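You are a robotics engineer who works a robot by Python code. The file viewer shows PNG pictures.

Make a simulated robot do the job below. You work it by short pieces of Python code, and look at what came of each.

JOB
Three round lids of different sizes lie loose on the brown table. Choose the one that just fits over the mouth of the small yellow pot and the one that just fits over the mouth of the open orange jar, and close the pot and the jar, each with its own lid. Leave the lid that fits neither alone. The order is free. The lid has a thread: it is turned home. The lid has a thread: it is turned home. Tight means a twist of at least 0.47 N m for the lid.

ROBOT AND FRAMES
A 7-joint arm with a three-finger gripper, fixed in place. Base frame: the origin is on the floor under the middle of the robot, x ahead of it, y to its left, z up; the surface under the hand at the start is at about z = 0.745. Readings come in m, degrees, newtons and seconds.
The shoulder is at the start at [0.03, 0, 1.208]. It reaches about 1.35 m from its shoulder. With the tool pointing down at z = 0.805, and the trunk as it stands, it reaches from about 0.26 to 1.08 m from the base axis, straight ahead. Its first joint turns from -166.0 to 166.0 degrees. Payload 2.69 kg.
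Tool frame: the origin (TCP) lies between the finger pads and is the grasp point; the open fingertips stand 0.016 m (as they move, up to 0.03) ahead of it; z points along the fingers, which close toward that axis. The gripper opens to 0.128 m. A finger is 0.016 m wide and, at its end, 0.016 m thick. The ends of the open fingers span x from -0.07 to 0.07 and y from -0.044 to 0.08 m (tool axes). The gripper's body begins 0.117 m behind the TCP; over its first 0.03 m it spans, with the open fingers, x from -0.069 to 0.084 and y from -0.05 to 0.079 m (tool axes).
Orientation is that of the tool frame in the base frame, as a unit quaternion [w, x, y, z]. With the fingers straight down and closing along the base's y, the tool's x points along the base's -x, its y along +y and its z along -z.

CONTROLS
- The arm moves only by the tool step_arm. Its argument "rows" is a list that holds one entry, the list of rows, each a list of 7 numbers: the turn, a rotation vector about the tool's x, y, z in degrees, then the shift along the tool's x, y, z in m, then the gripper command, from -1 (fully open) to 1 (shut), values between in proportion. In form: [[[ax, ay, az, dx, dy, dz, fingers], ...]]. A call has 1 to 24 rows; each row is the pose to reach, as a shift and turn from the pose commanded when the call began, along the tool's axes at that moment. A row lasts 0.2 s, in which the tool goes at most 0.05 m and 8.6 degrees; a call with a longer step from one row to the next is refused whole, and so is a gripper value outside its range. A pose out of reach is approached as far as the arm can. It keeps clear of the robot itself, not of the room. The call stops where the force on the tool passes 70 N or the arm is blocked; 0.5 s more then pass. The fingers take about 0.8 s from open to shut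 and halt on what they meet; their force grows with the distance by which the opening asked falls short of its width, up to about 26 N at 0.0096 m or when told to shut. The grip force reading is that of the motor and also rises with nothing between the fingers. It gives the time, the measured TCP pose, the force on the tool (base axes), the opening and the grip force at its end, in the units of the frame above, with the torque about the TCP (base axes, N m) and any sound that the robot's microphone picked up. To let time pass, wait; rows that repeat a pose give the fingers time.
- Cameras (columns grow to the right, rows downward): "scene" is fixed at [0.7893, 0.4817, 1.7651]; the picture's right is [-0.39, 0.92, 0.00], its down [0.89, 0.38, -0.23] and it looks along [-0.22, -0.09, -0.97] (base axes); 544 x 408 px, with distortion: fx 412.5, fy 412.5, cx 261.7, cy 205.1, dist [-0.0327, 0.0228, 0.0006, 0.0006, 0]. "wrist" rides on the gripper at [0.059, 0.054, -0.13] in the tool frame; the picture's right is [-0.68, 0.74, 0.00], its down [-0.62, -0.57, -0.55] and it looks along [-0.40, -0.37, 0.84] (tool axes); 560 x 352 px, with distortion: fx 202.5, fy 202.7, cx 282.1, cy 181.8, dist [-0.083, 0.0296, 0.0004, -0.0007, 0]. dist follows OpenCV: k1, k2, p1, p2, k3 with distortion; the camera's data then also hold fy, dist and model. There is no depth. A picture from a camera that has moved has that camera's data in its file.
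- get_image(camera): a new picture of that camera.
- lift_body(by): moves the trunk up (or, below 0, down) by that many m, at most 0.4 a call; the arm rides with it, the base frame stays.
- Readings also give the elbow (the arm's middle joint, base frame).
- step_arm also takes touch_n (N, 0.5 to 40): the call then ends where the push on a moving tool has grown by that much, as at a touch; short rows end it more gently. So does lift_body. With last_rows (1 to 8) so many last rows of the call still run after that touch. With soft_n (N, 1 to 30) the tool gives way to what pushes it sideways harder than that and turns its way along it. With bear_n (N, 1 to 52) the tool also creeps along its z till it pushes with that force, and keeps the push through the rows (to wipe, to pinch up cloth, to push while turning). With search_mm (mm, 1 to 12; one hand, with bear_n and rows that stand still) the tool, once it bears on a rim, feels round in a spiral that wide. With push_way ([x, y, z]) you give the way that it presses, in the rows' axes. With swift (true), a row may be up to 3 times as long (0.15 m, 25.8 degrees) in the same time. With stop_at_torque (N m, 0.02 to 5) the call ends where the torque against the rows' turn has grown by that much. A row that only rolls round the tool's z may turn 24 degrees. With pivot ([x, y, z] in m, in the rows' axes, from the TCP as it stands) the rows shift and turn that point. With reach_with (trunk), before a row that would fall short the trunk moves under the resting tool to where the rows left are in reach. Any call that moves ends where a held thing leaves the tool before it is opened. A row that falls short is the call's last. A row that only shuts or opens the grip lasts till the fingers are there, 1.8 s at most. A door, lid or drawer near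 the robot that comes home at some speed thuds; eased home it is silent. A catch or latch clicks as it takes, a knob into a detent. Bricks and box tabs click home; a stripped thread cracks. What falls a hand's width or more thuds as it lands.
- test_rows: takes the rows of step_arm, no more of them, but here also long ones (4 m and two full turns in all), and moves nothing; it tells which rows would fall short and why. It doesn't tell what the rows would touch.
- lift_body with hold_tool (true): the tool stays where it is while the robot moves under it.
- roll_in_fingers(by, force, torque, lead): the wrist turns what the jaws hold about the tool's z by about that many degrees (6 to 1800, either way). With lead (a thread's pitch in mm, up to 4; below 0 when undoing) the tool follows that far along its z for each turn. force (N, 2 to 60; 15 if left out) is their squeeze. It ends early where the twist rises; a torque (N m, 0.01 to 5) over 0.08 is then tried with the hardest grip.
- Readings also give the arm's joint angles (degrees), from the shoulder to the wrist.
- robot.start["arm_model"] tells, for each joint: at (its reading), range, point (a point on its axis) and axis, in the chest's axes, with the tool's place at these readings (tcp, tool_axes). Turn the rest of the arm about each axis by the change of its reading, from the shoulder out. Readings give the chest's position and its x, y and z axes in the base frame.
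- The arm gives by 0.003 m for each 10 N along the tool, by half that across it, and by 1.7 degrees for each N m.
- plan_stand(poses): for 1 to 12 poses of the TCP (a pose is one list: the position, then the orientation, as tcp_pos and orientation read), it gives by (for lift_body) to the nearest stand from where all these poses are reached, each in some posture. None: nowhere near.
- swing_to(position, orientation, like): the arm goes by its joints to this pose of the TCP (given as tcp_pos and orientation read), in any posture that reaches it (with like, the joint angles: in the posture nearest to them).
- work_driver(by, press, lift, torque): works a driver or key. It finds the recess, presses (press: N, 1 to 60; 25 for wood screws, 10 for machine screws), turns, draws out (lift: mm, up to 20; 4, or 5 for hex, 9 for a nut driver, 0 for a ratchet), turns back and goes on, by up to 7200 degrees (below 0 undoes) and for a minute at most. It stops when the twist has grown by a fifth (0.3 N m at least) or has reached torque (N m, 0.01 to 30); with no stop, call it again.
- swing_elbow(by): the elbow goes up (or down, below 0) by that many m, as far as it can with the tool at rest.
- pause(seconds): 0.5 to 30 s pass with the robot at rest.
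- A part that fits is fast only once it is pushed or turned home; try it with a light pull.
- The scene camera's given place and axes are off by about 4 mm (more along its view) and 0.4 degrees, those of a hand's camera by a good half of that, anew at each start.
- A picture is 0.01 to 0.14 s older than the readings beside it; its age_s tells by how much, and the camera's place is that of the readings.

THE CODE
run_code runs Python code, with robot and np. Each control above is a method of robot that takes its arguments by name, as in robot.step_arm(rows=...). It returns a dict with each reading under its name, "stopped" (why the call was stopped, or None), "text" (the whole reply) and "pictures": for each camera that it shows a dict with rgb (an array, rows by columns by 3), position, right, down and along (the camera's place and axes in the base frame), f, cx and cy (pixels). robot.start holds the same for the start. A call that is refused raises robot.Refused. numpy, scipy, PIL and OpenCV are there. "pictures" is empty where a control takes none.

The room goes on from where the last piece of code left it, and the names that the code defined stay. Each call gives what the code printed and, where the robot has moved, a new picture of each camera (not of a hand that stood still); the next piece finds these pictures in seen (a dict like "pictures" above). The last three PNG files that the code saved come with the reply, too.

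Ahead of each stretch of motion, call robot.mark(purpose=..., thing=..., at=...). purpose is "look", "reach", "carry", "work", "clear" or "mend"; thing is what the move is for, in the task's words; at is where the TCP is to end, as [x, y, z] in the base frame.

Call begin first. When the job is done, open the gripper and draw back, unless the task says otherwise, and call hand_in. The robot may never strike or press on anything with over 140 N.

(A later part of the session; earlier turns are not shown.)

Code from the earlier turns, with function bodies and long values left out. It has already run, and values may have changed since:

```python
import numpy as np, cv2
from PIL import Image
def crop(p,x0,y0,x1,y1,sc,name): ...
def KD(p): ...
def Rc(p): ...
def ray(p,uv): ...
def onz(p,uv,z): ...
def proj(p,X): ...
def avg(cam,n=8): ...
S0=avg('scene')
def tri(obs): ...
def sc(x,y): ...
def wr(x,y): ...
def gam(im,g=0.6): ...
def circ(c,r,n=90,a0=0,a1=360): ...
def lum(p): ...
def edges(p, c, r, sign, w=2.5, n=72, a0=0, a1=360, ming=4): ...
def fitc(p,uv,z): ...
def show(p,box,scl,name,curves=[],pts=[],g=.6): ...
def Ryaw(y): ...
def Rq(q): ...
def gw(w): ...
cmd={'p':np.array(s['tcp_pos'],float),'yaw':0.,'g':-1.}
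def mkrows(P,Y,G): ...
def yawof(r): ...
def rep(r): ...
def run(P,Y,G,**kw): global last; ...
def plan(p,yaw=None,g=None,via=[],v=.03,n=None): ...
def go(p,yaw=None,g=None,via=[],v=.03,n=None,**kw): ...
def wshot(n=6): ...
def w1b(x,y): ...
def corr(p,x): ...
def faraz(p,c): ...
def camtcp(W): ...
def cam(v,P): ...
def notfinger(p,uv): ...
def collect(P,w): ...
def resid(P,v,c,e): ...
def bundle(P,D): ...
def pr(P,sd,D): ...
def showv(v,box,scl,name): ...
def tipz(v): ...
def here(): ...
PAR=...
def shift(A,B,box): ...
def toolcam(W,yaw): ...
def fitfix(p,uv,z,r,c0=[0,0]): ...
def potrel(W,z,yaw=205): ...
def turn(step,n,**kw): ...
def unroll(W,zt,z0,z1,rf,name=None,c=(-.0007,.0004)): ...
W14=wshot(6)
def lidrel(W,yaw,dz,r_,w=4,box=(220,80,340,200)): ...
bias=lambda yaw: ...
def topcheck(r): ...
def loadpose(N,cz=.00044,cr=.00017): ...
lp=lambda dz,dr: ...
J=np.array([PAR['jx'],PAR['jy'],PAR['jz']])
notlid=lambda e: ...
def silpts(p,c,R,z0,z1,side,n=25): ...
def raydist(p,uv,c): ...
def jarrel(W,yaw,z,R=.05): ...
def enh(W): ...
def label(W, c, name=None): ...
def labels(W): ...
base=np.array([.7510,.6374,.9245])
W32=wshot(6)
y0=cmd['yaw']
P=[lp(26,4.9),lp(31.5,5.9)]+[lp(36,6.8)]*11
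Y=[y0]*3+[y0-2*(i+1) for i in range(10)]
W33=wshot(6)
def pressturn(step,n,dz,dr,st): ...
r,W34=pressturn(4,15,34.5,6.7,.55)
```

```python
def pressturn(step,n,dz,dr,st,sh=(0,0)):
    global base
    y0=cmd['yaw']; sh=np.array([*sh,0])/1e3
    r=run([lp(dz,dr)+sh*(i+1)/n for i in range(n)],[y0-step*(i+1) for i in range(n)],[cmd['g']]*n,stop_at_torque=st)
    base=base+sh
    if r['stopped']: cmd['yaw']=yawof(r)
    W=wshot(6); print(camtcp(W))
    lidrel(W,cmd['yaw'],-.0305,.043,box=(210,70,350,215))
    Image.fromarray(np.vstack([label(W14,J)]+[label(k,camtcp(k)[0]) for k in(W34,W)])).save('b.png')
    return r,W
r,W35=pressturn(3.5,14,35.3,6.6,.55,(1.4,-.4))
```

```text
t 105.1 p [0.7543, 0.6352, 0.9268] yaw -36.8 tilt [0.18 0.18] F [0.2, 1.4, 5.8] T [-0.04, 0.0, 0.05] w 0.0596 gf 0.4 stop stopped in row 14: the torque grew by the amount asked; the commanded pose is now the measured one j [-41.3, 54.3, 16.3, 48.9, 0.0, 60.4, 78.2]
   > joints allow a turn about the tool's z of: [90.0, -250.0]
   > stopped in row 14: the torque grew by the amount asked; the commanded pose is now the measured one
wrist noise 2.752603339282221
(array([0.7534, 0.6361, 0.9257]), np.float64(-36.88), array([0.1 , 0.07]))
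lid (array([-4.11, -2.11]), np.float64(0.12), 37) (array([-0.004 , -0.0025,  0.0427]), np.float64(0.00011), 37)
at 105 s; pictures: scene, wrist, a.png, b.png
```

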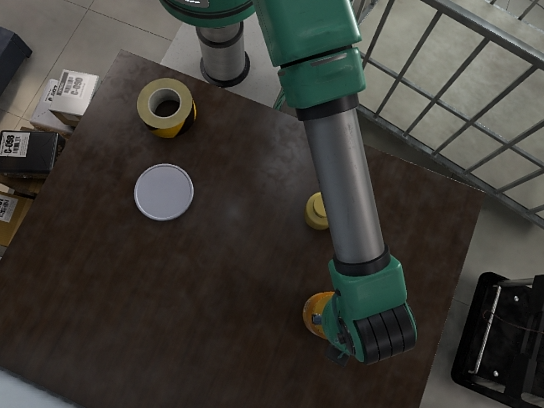

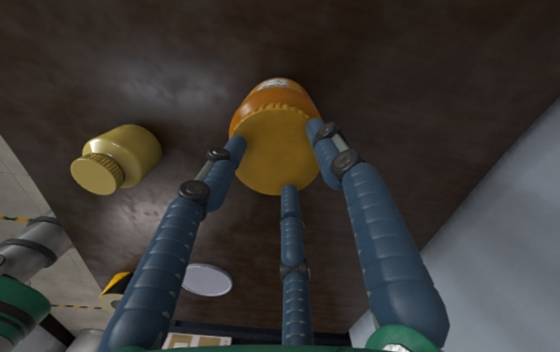

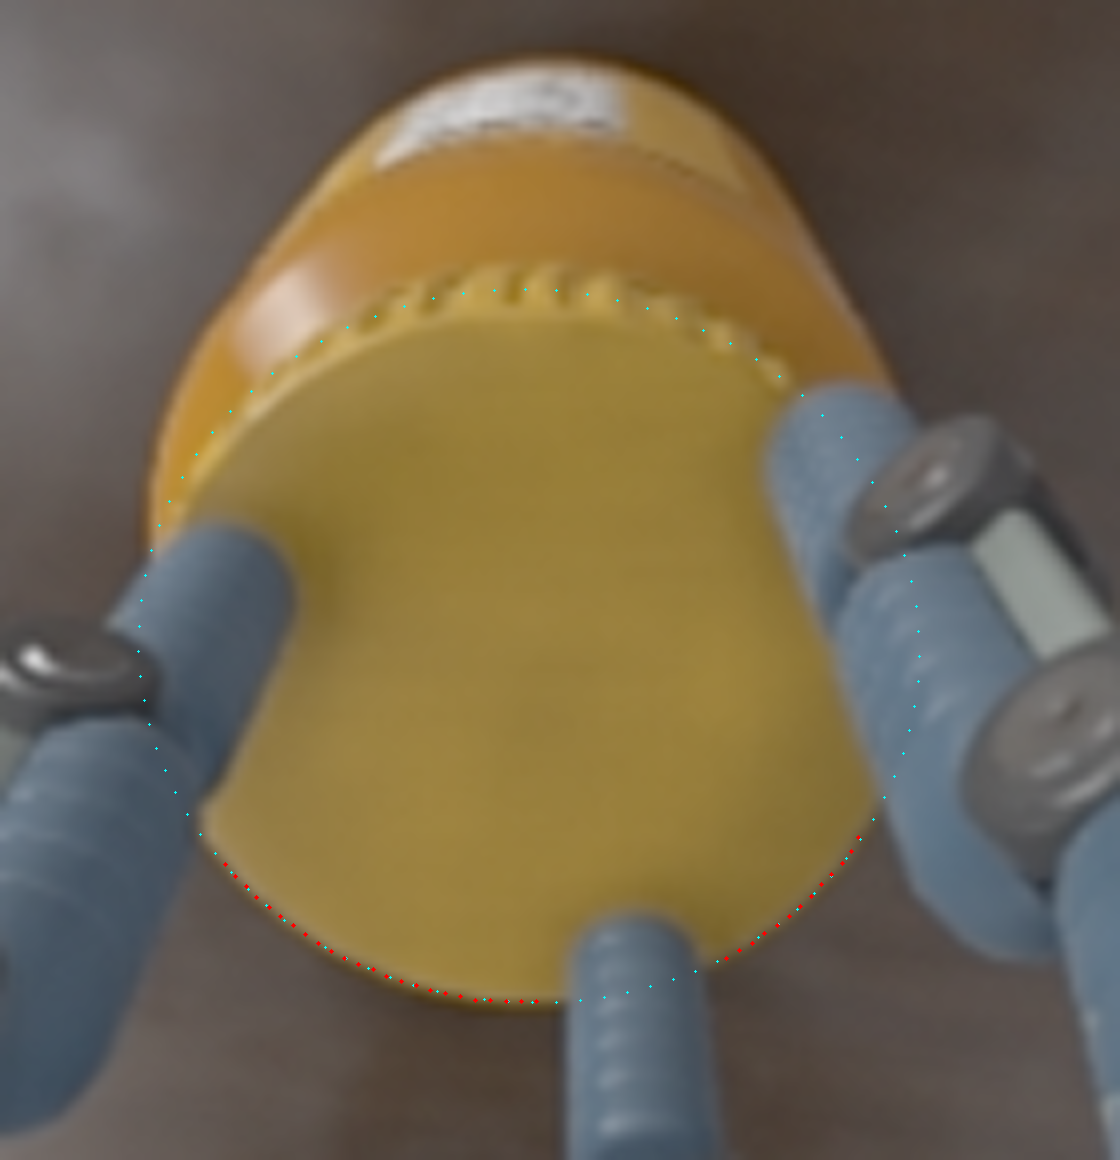

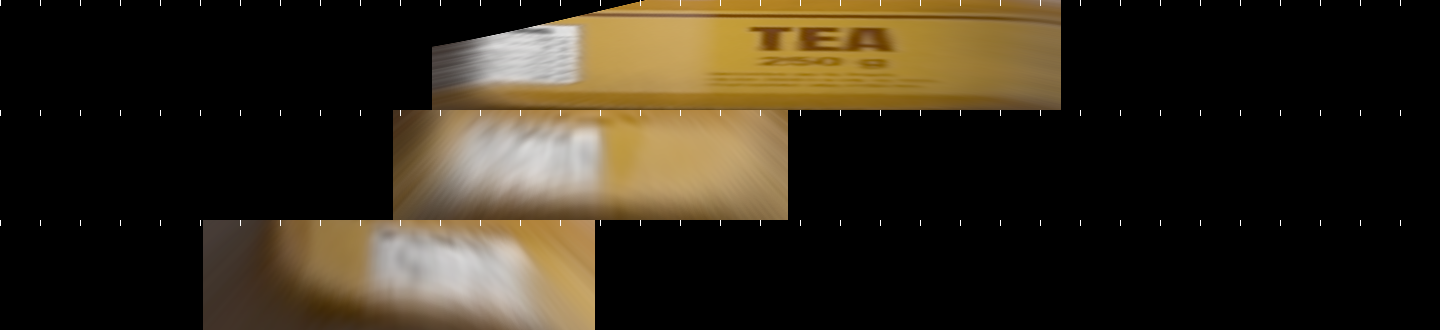

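```python
h=camtcp(W35); cmd['p']=(np.array(r['tcp_pos'])+h[0])/2-[0,0,.003]
robot.mark(purpose='clear',thing='the closed orange jar',at=[.60,.62,1.0])
p0=cmd['p'].copy()
P,Y,G=plan([.60,.62,1.0],yaw=cmd['yaw'],via=[[*p0[:2],.99],[p0[0]-.02,p0[1],1.0]],v=.025)
G=np.r_[cmd['g'],np.linspace(cmd['g']-.15,-1,len(P)-1)]
print(P.round(3))
r=run(P,Y,G)
W36=wshot(8); S4=avg('scene',6)
show(W36,(0,0,560,352),2,'a.png')
```

```text
[[0.753 0.636 0.94 ]
 [0.751 0.636 0.957]
 [0.742 0.635 0.975]
 [0.723 0.633 0.988]
 [0.7   0.631 0.995]
 [0.677 0.629 0.998]
 [0.654 0.626 0.999]
 [0.634 0.624 1.   ]
 [0.616 0.622 1.   ]
 [0.6   0.62  1.   ]]
t 107.6 p [0.599, 0.6222, 0.9999] yaw -37.0 tilt [0.25 0.4 ] F [0.2, 0.5, -0.4] T [-0.03, 0.02, -0.03] w 0.1276 gf 0.2 stop None j [-47.6, 33.1, 24.0, 69.9, 0.0, 52.6, 84.6]
   > joints allow a turn about the tool's z of: [80.0, -250.0]
wrist noise 3.6422835612036155
scene noise 0.6626530154255014
at 108 s; pictures: scene, wrist, a.png
```

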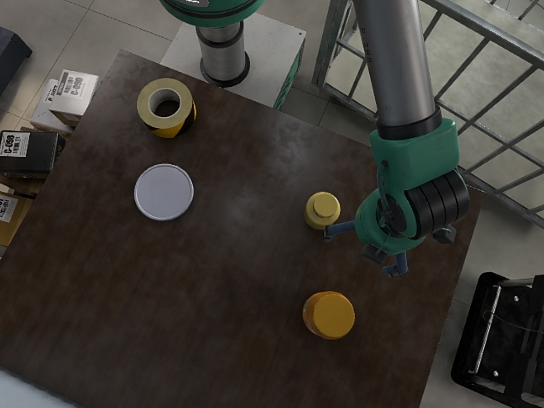

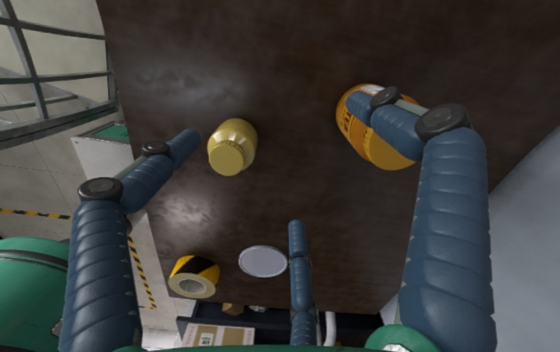

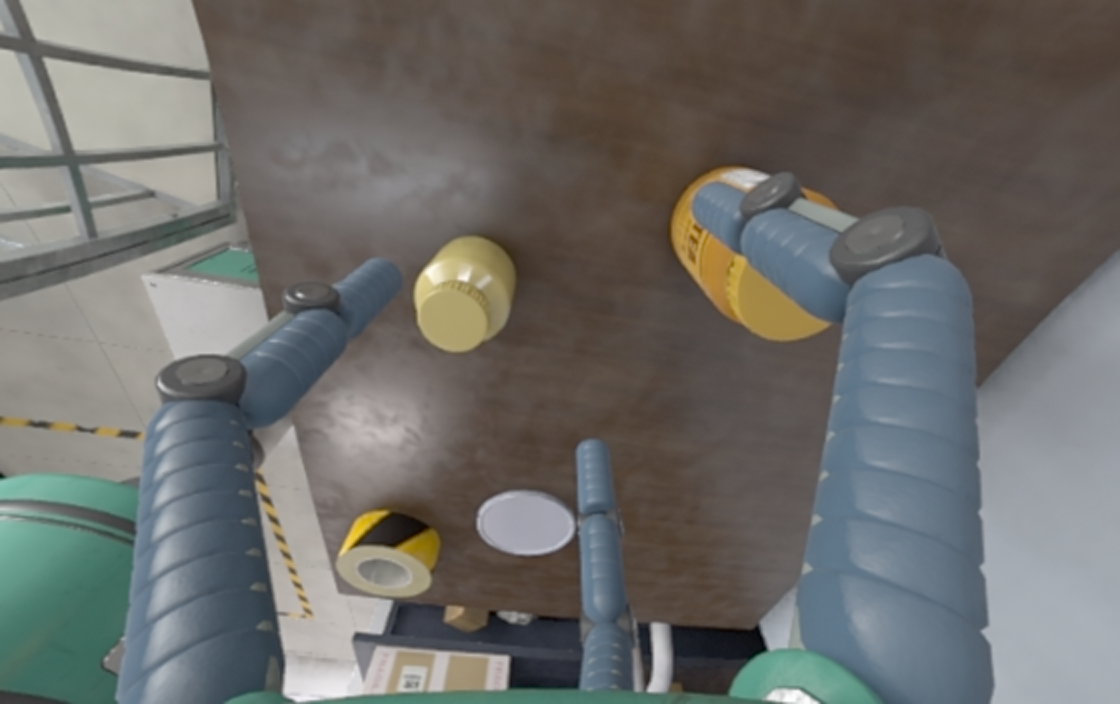

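```python
print('grey',shift(S0,S4,(125,155,200,228)),'tape',shift(S0,S4,(130,72,203,145)))
p=corr(W36,np.array([PAR['w%d'%i] for i in range(6)]))
show(p,(325,75,430,180),9,'a.png',[circ([.7505,.6345,.8945],.043),circ([.7505,.6345,.882],.0437)])
Image.fromarray(np.vstack([label(W14,J),label(W36,np.array([.7505,.6345])),label(W35,camtcp(W35)[0]+[-.0037,-.002,0])])).save('b.png')
Image.fromarray(np.hstack([cv2.resize(gam(S['f32'])[180:350,285:370],None,fx=6,fy=6,interpolation=cv2.INTER_CUBIC) for S in(S0,S4)])).save('c.png')
```

```text
grey (array([ 0.01, -0.03]), 1.0) tape (array([-0.01, -0.  ]), 0.999)
at 108 s; pictures: a.png, b.png, c.png
```

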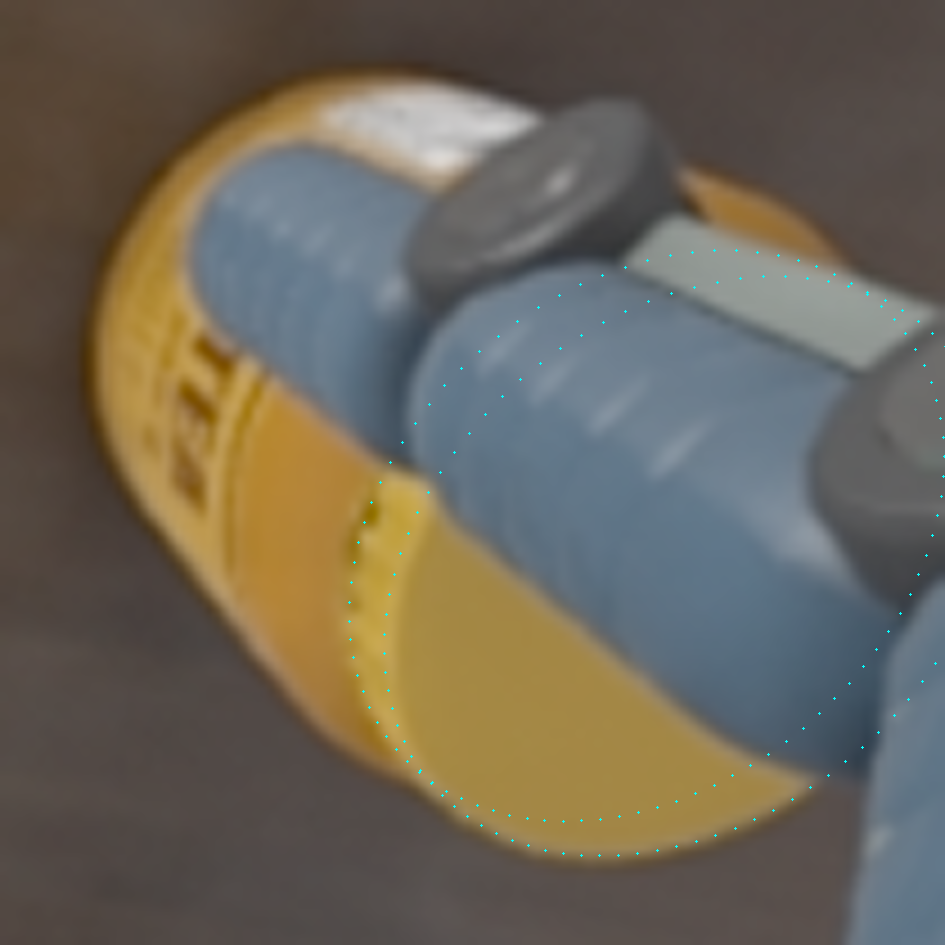

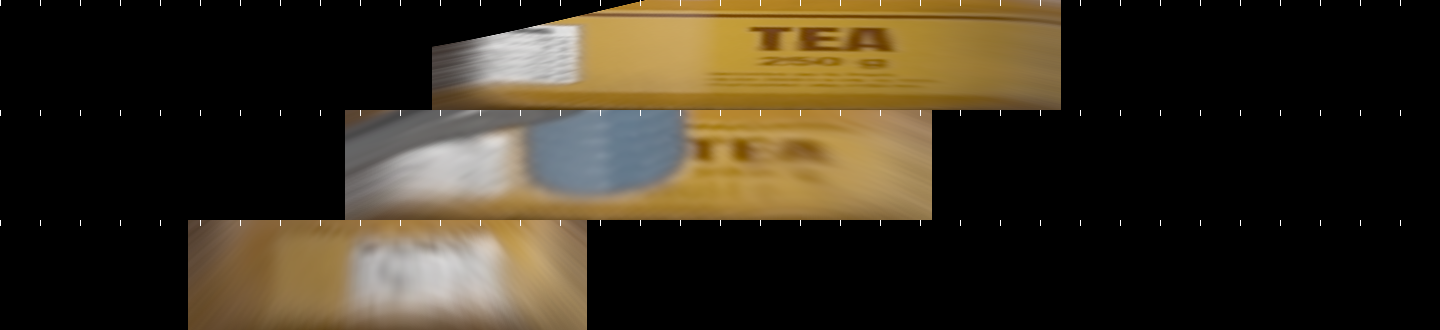

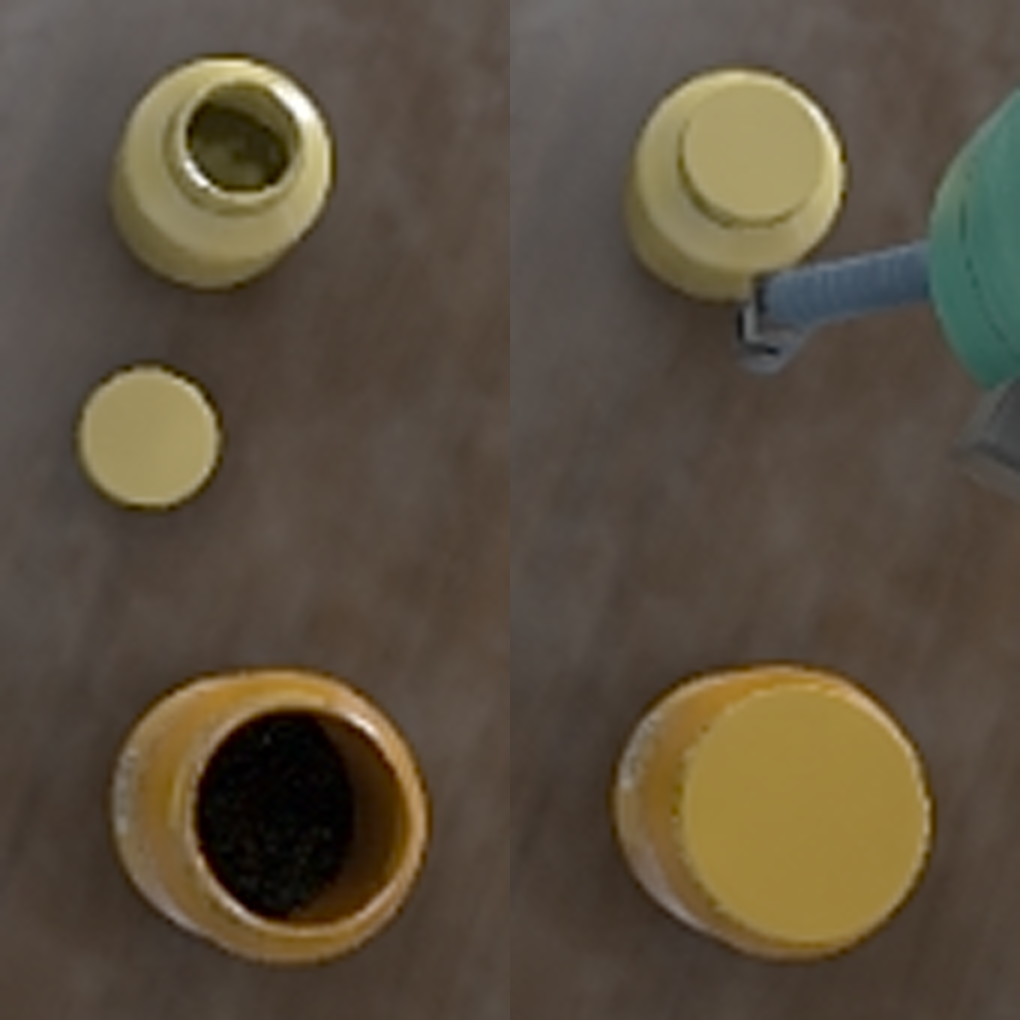

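Request:
hand_in()

```text
Handed in.
```

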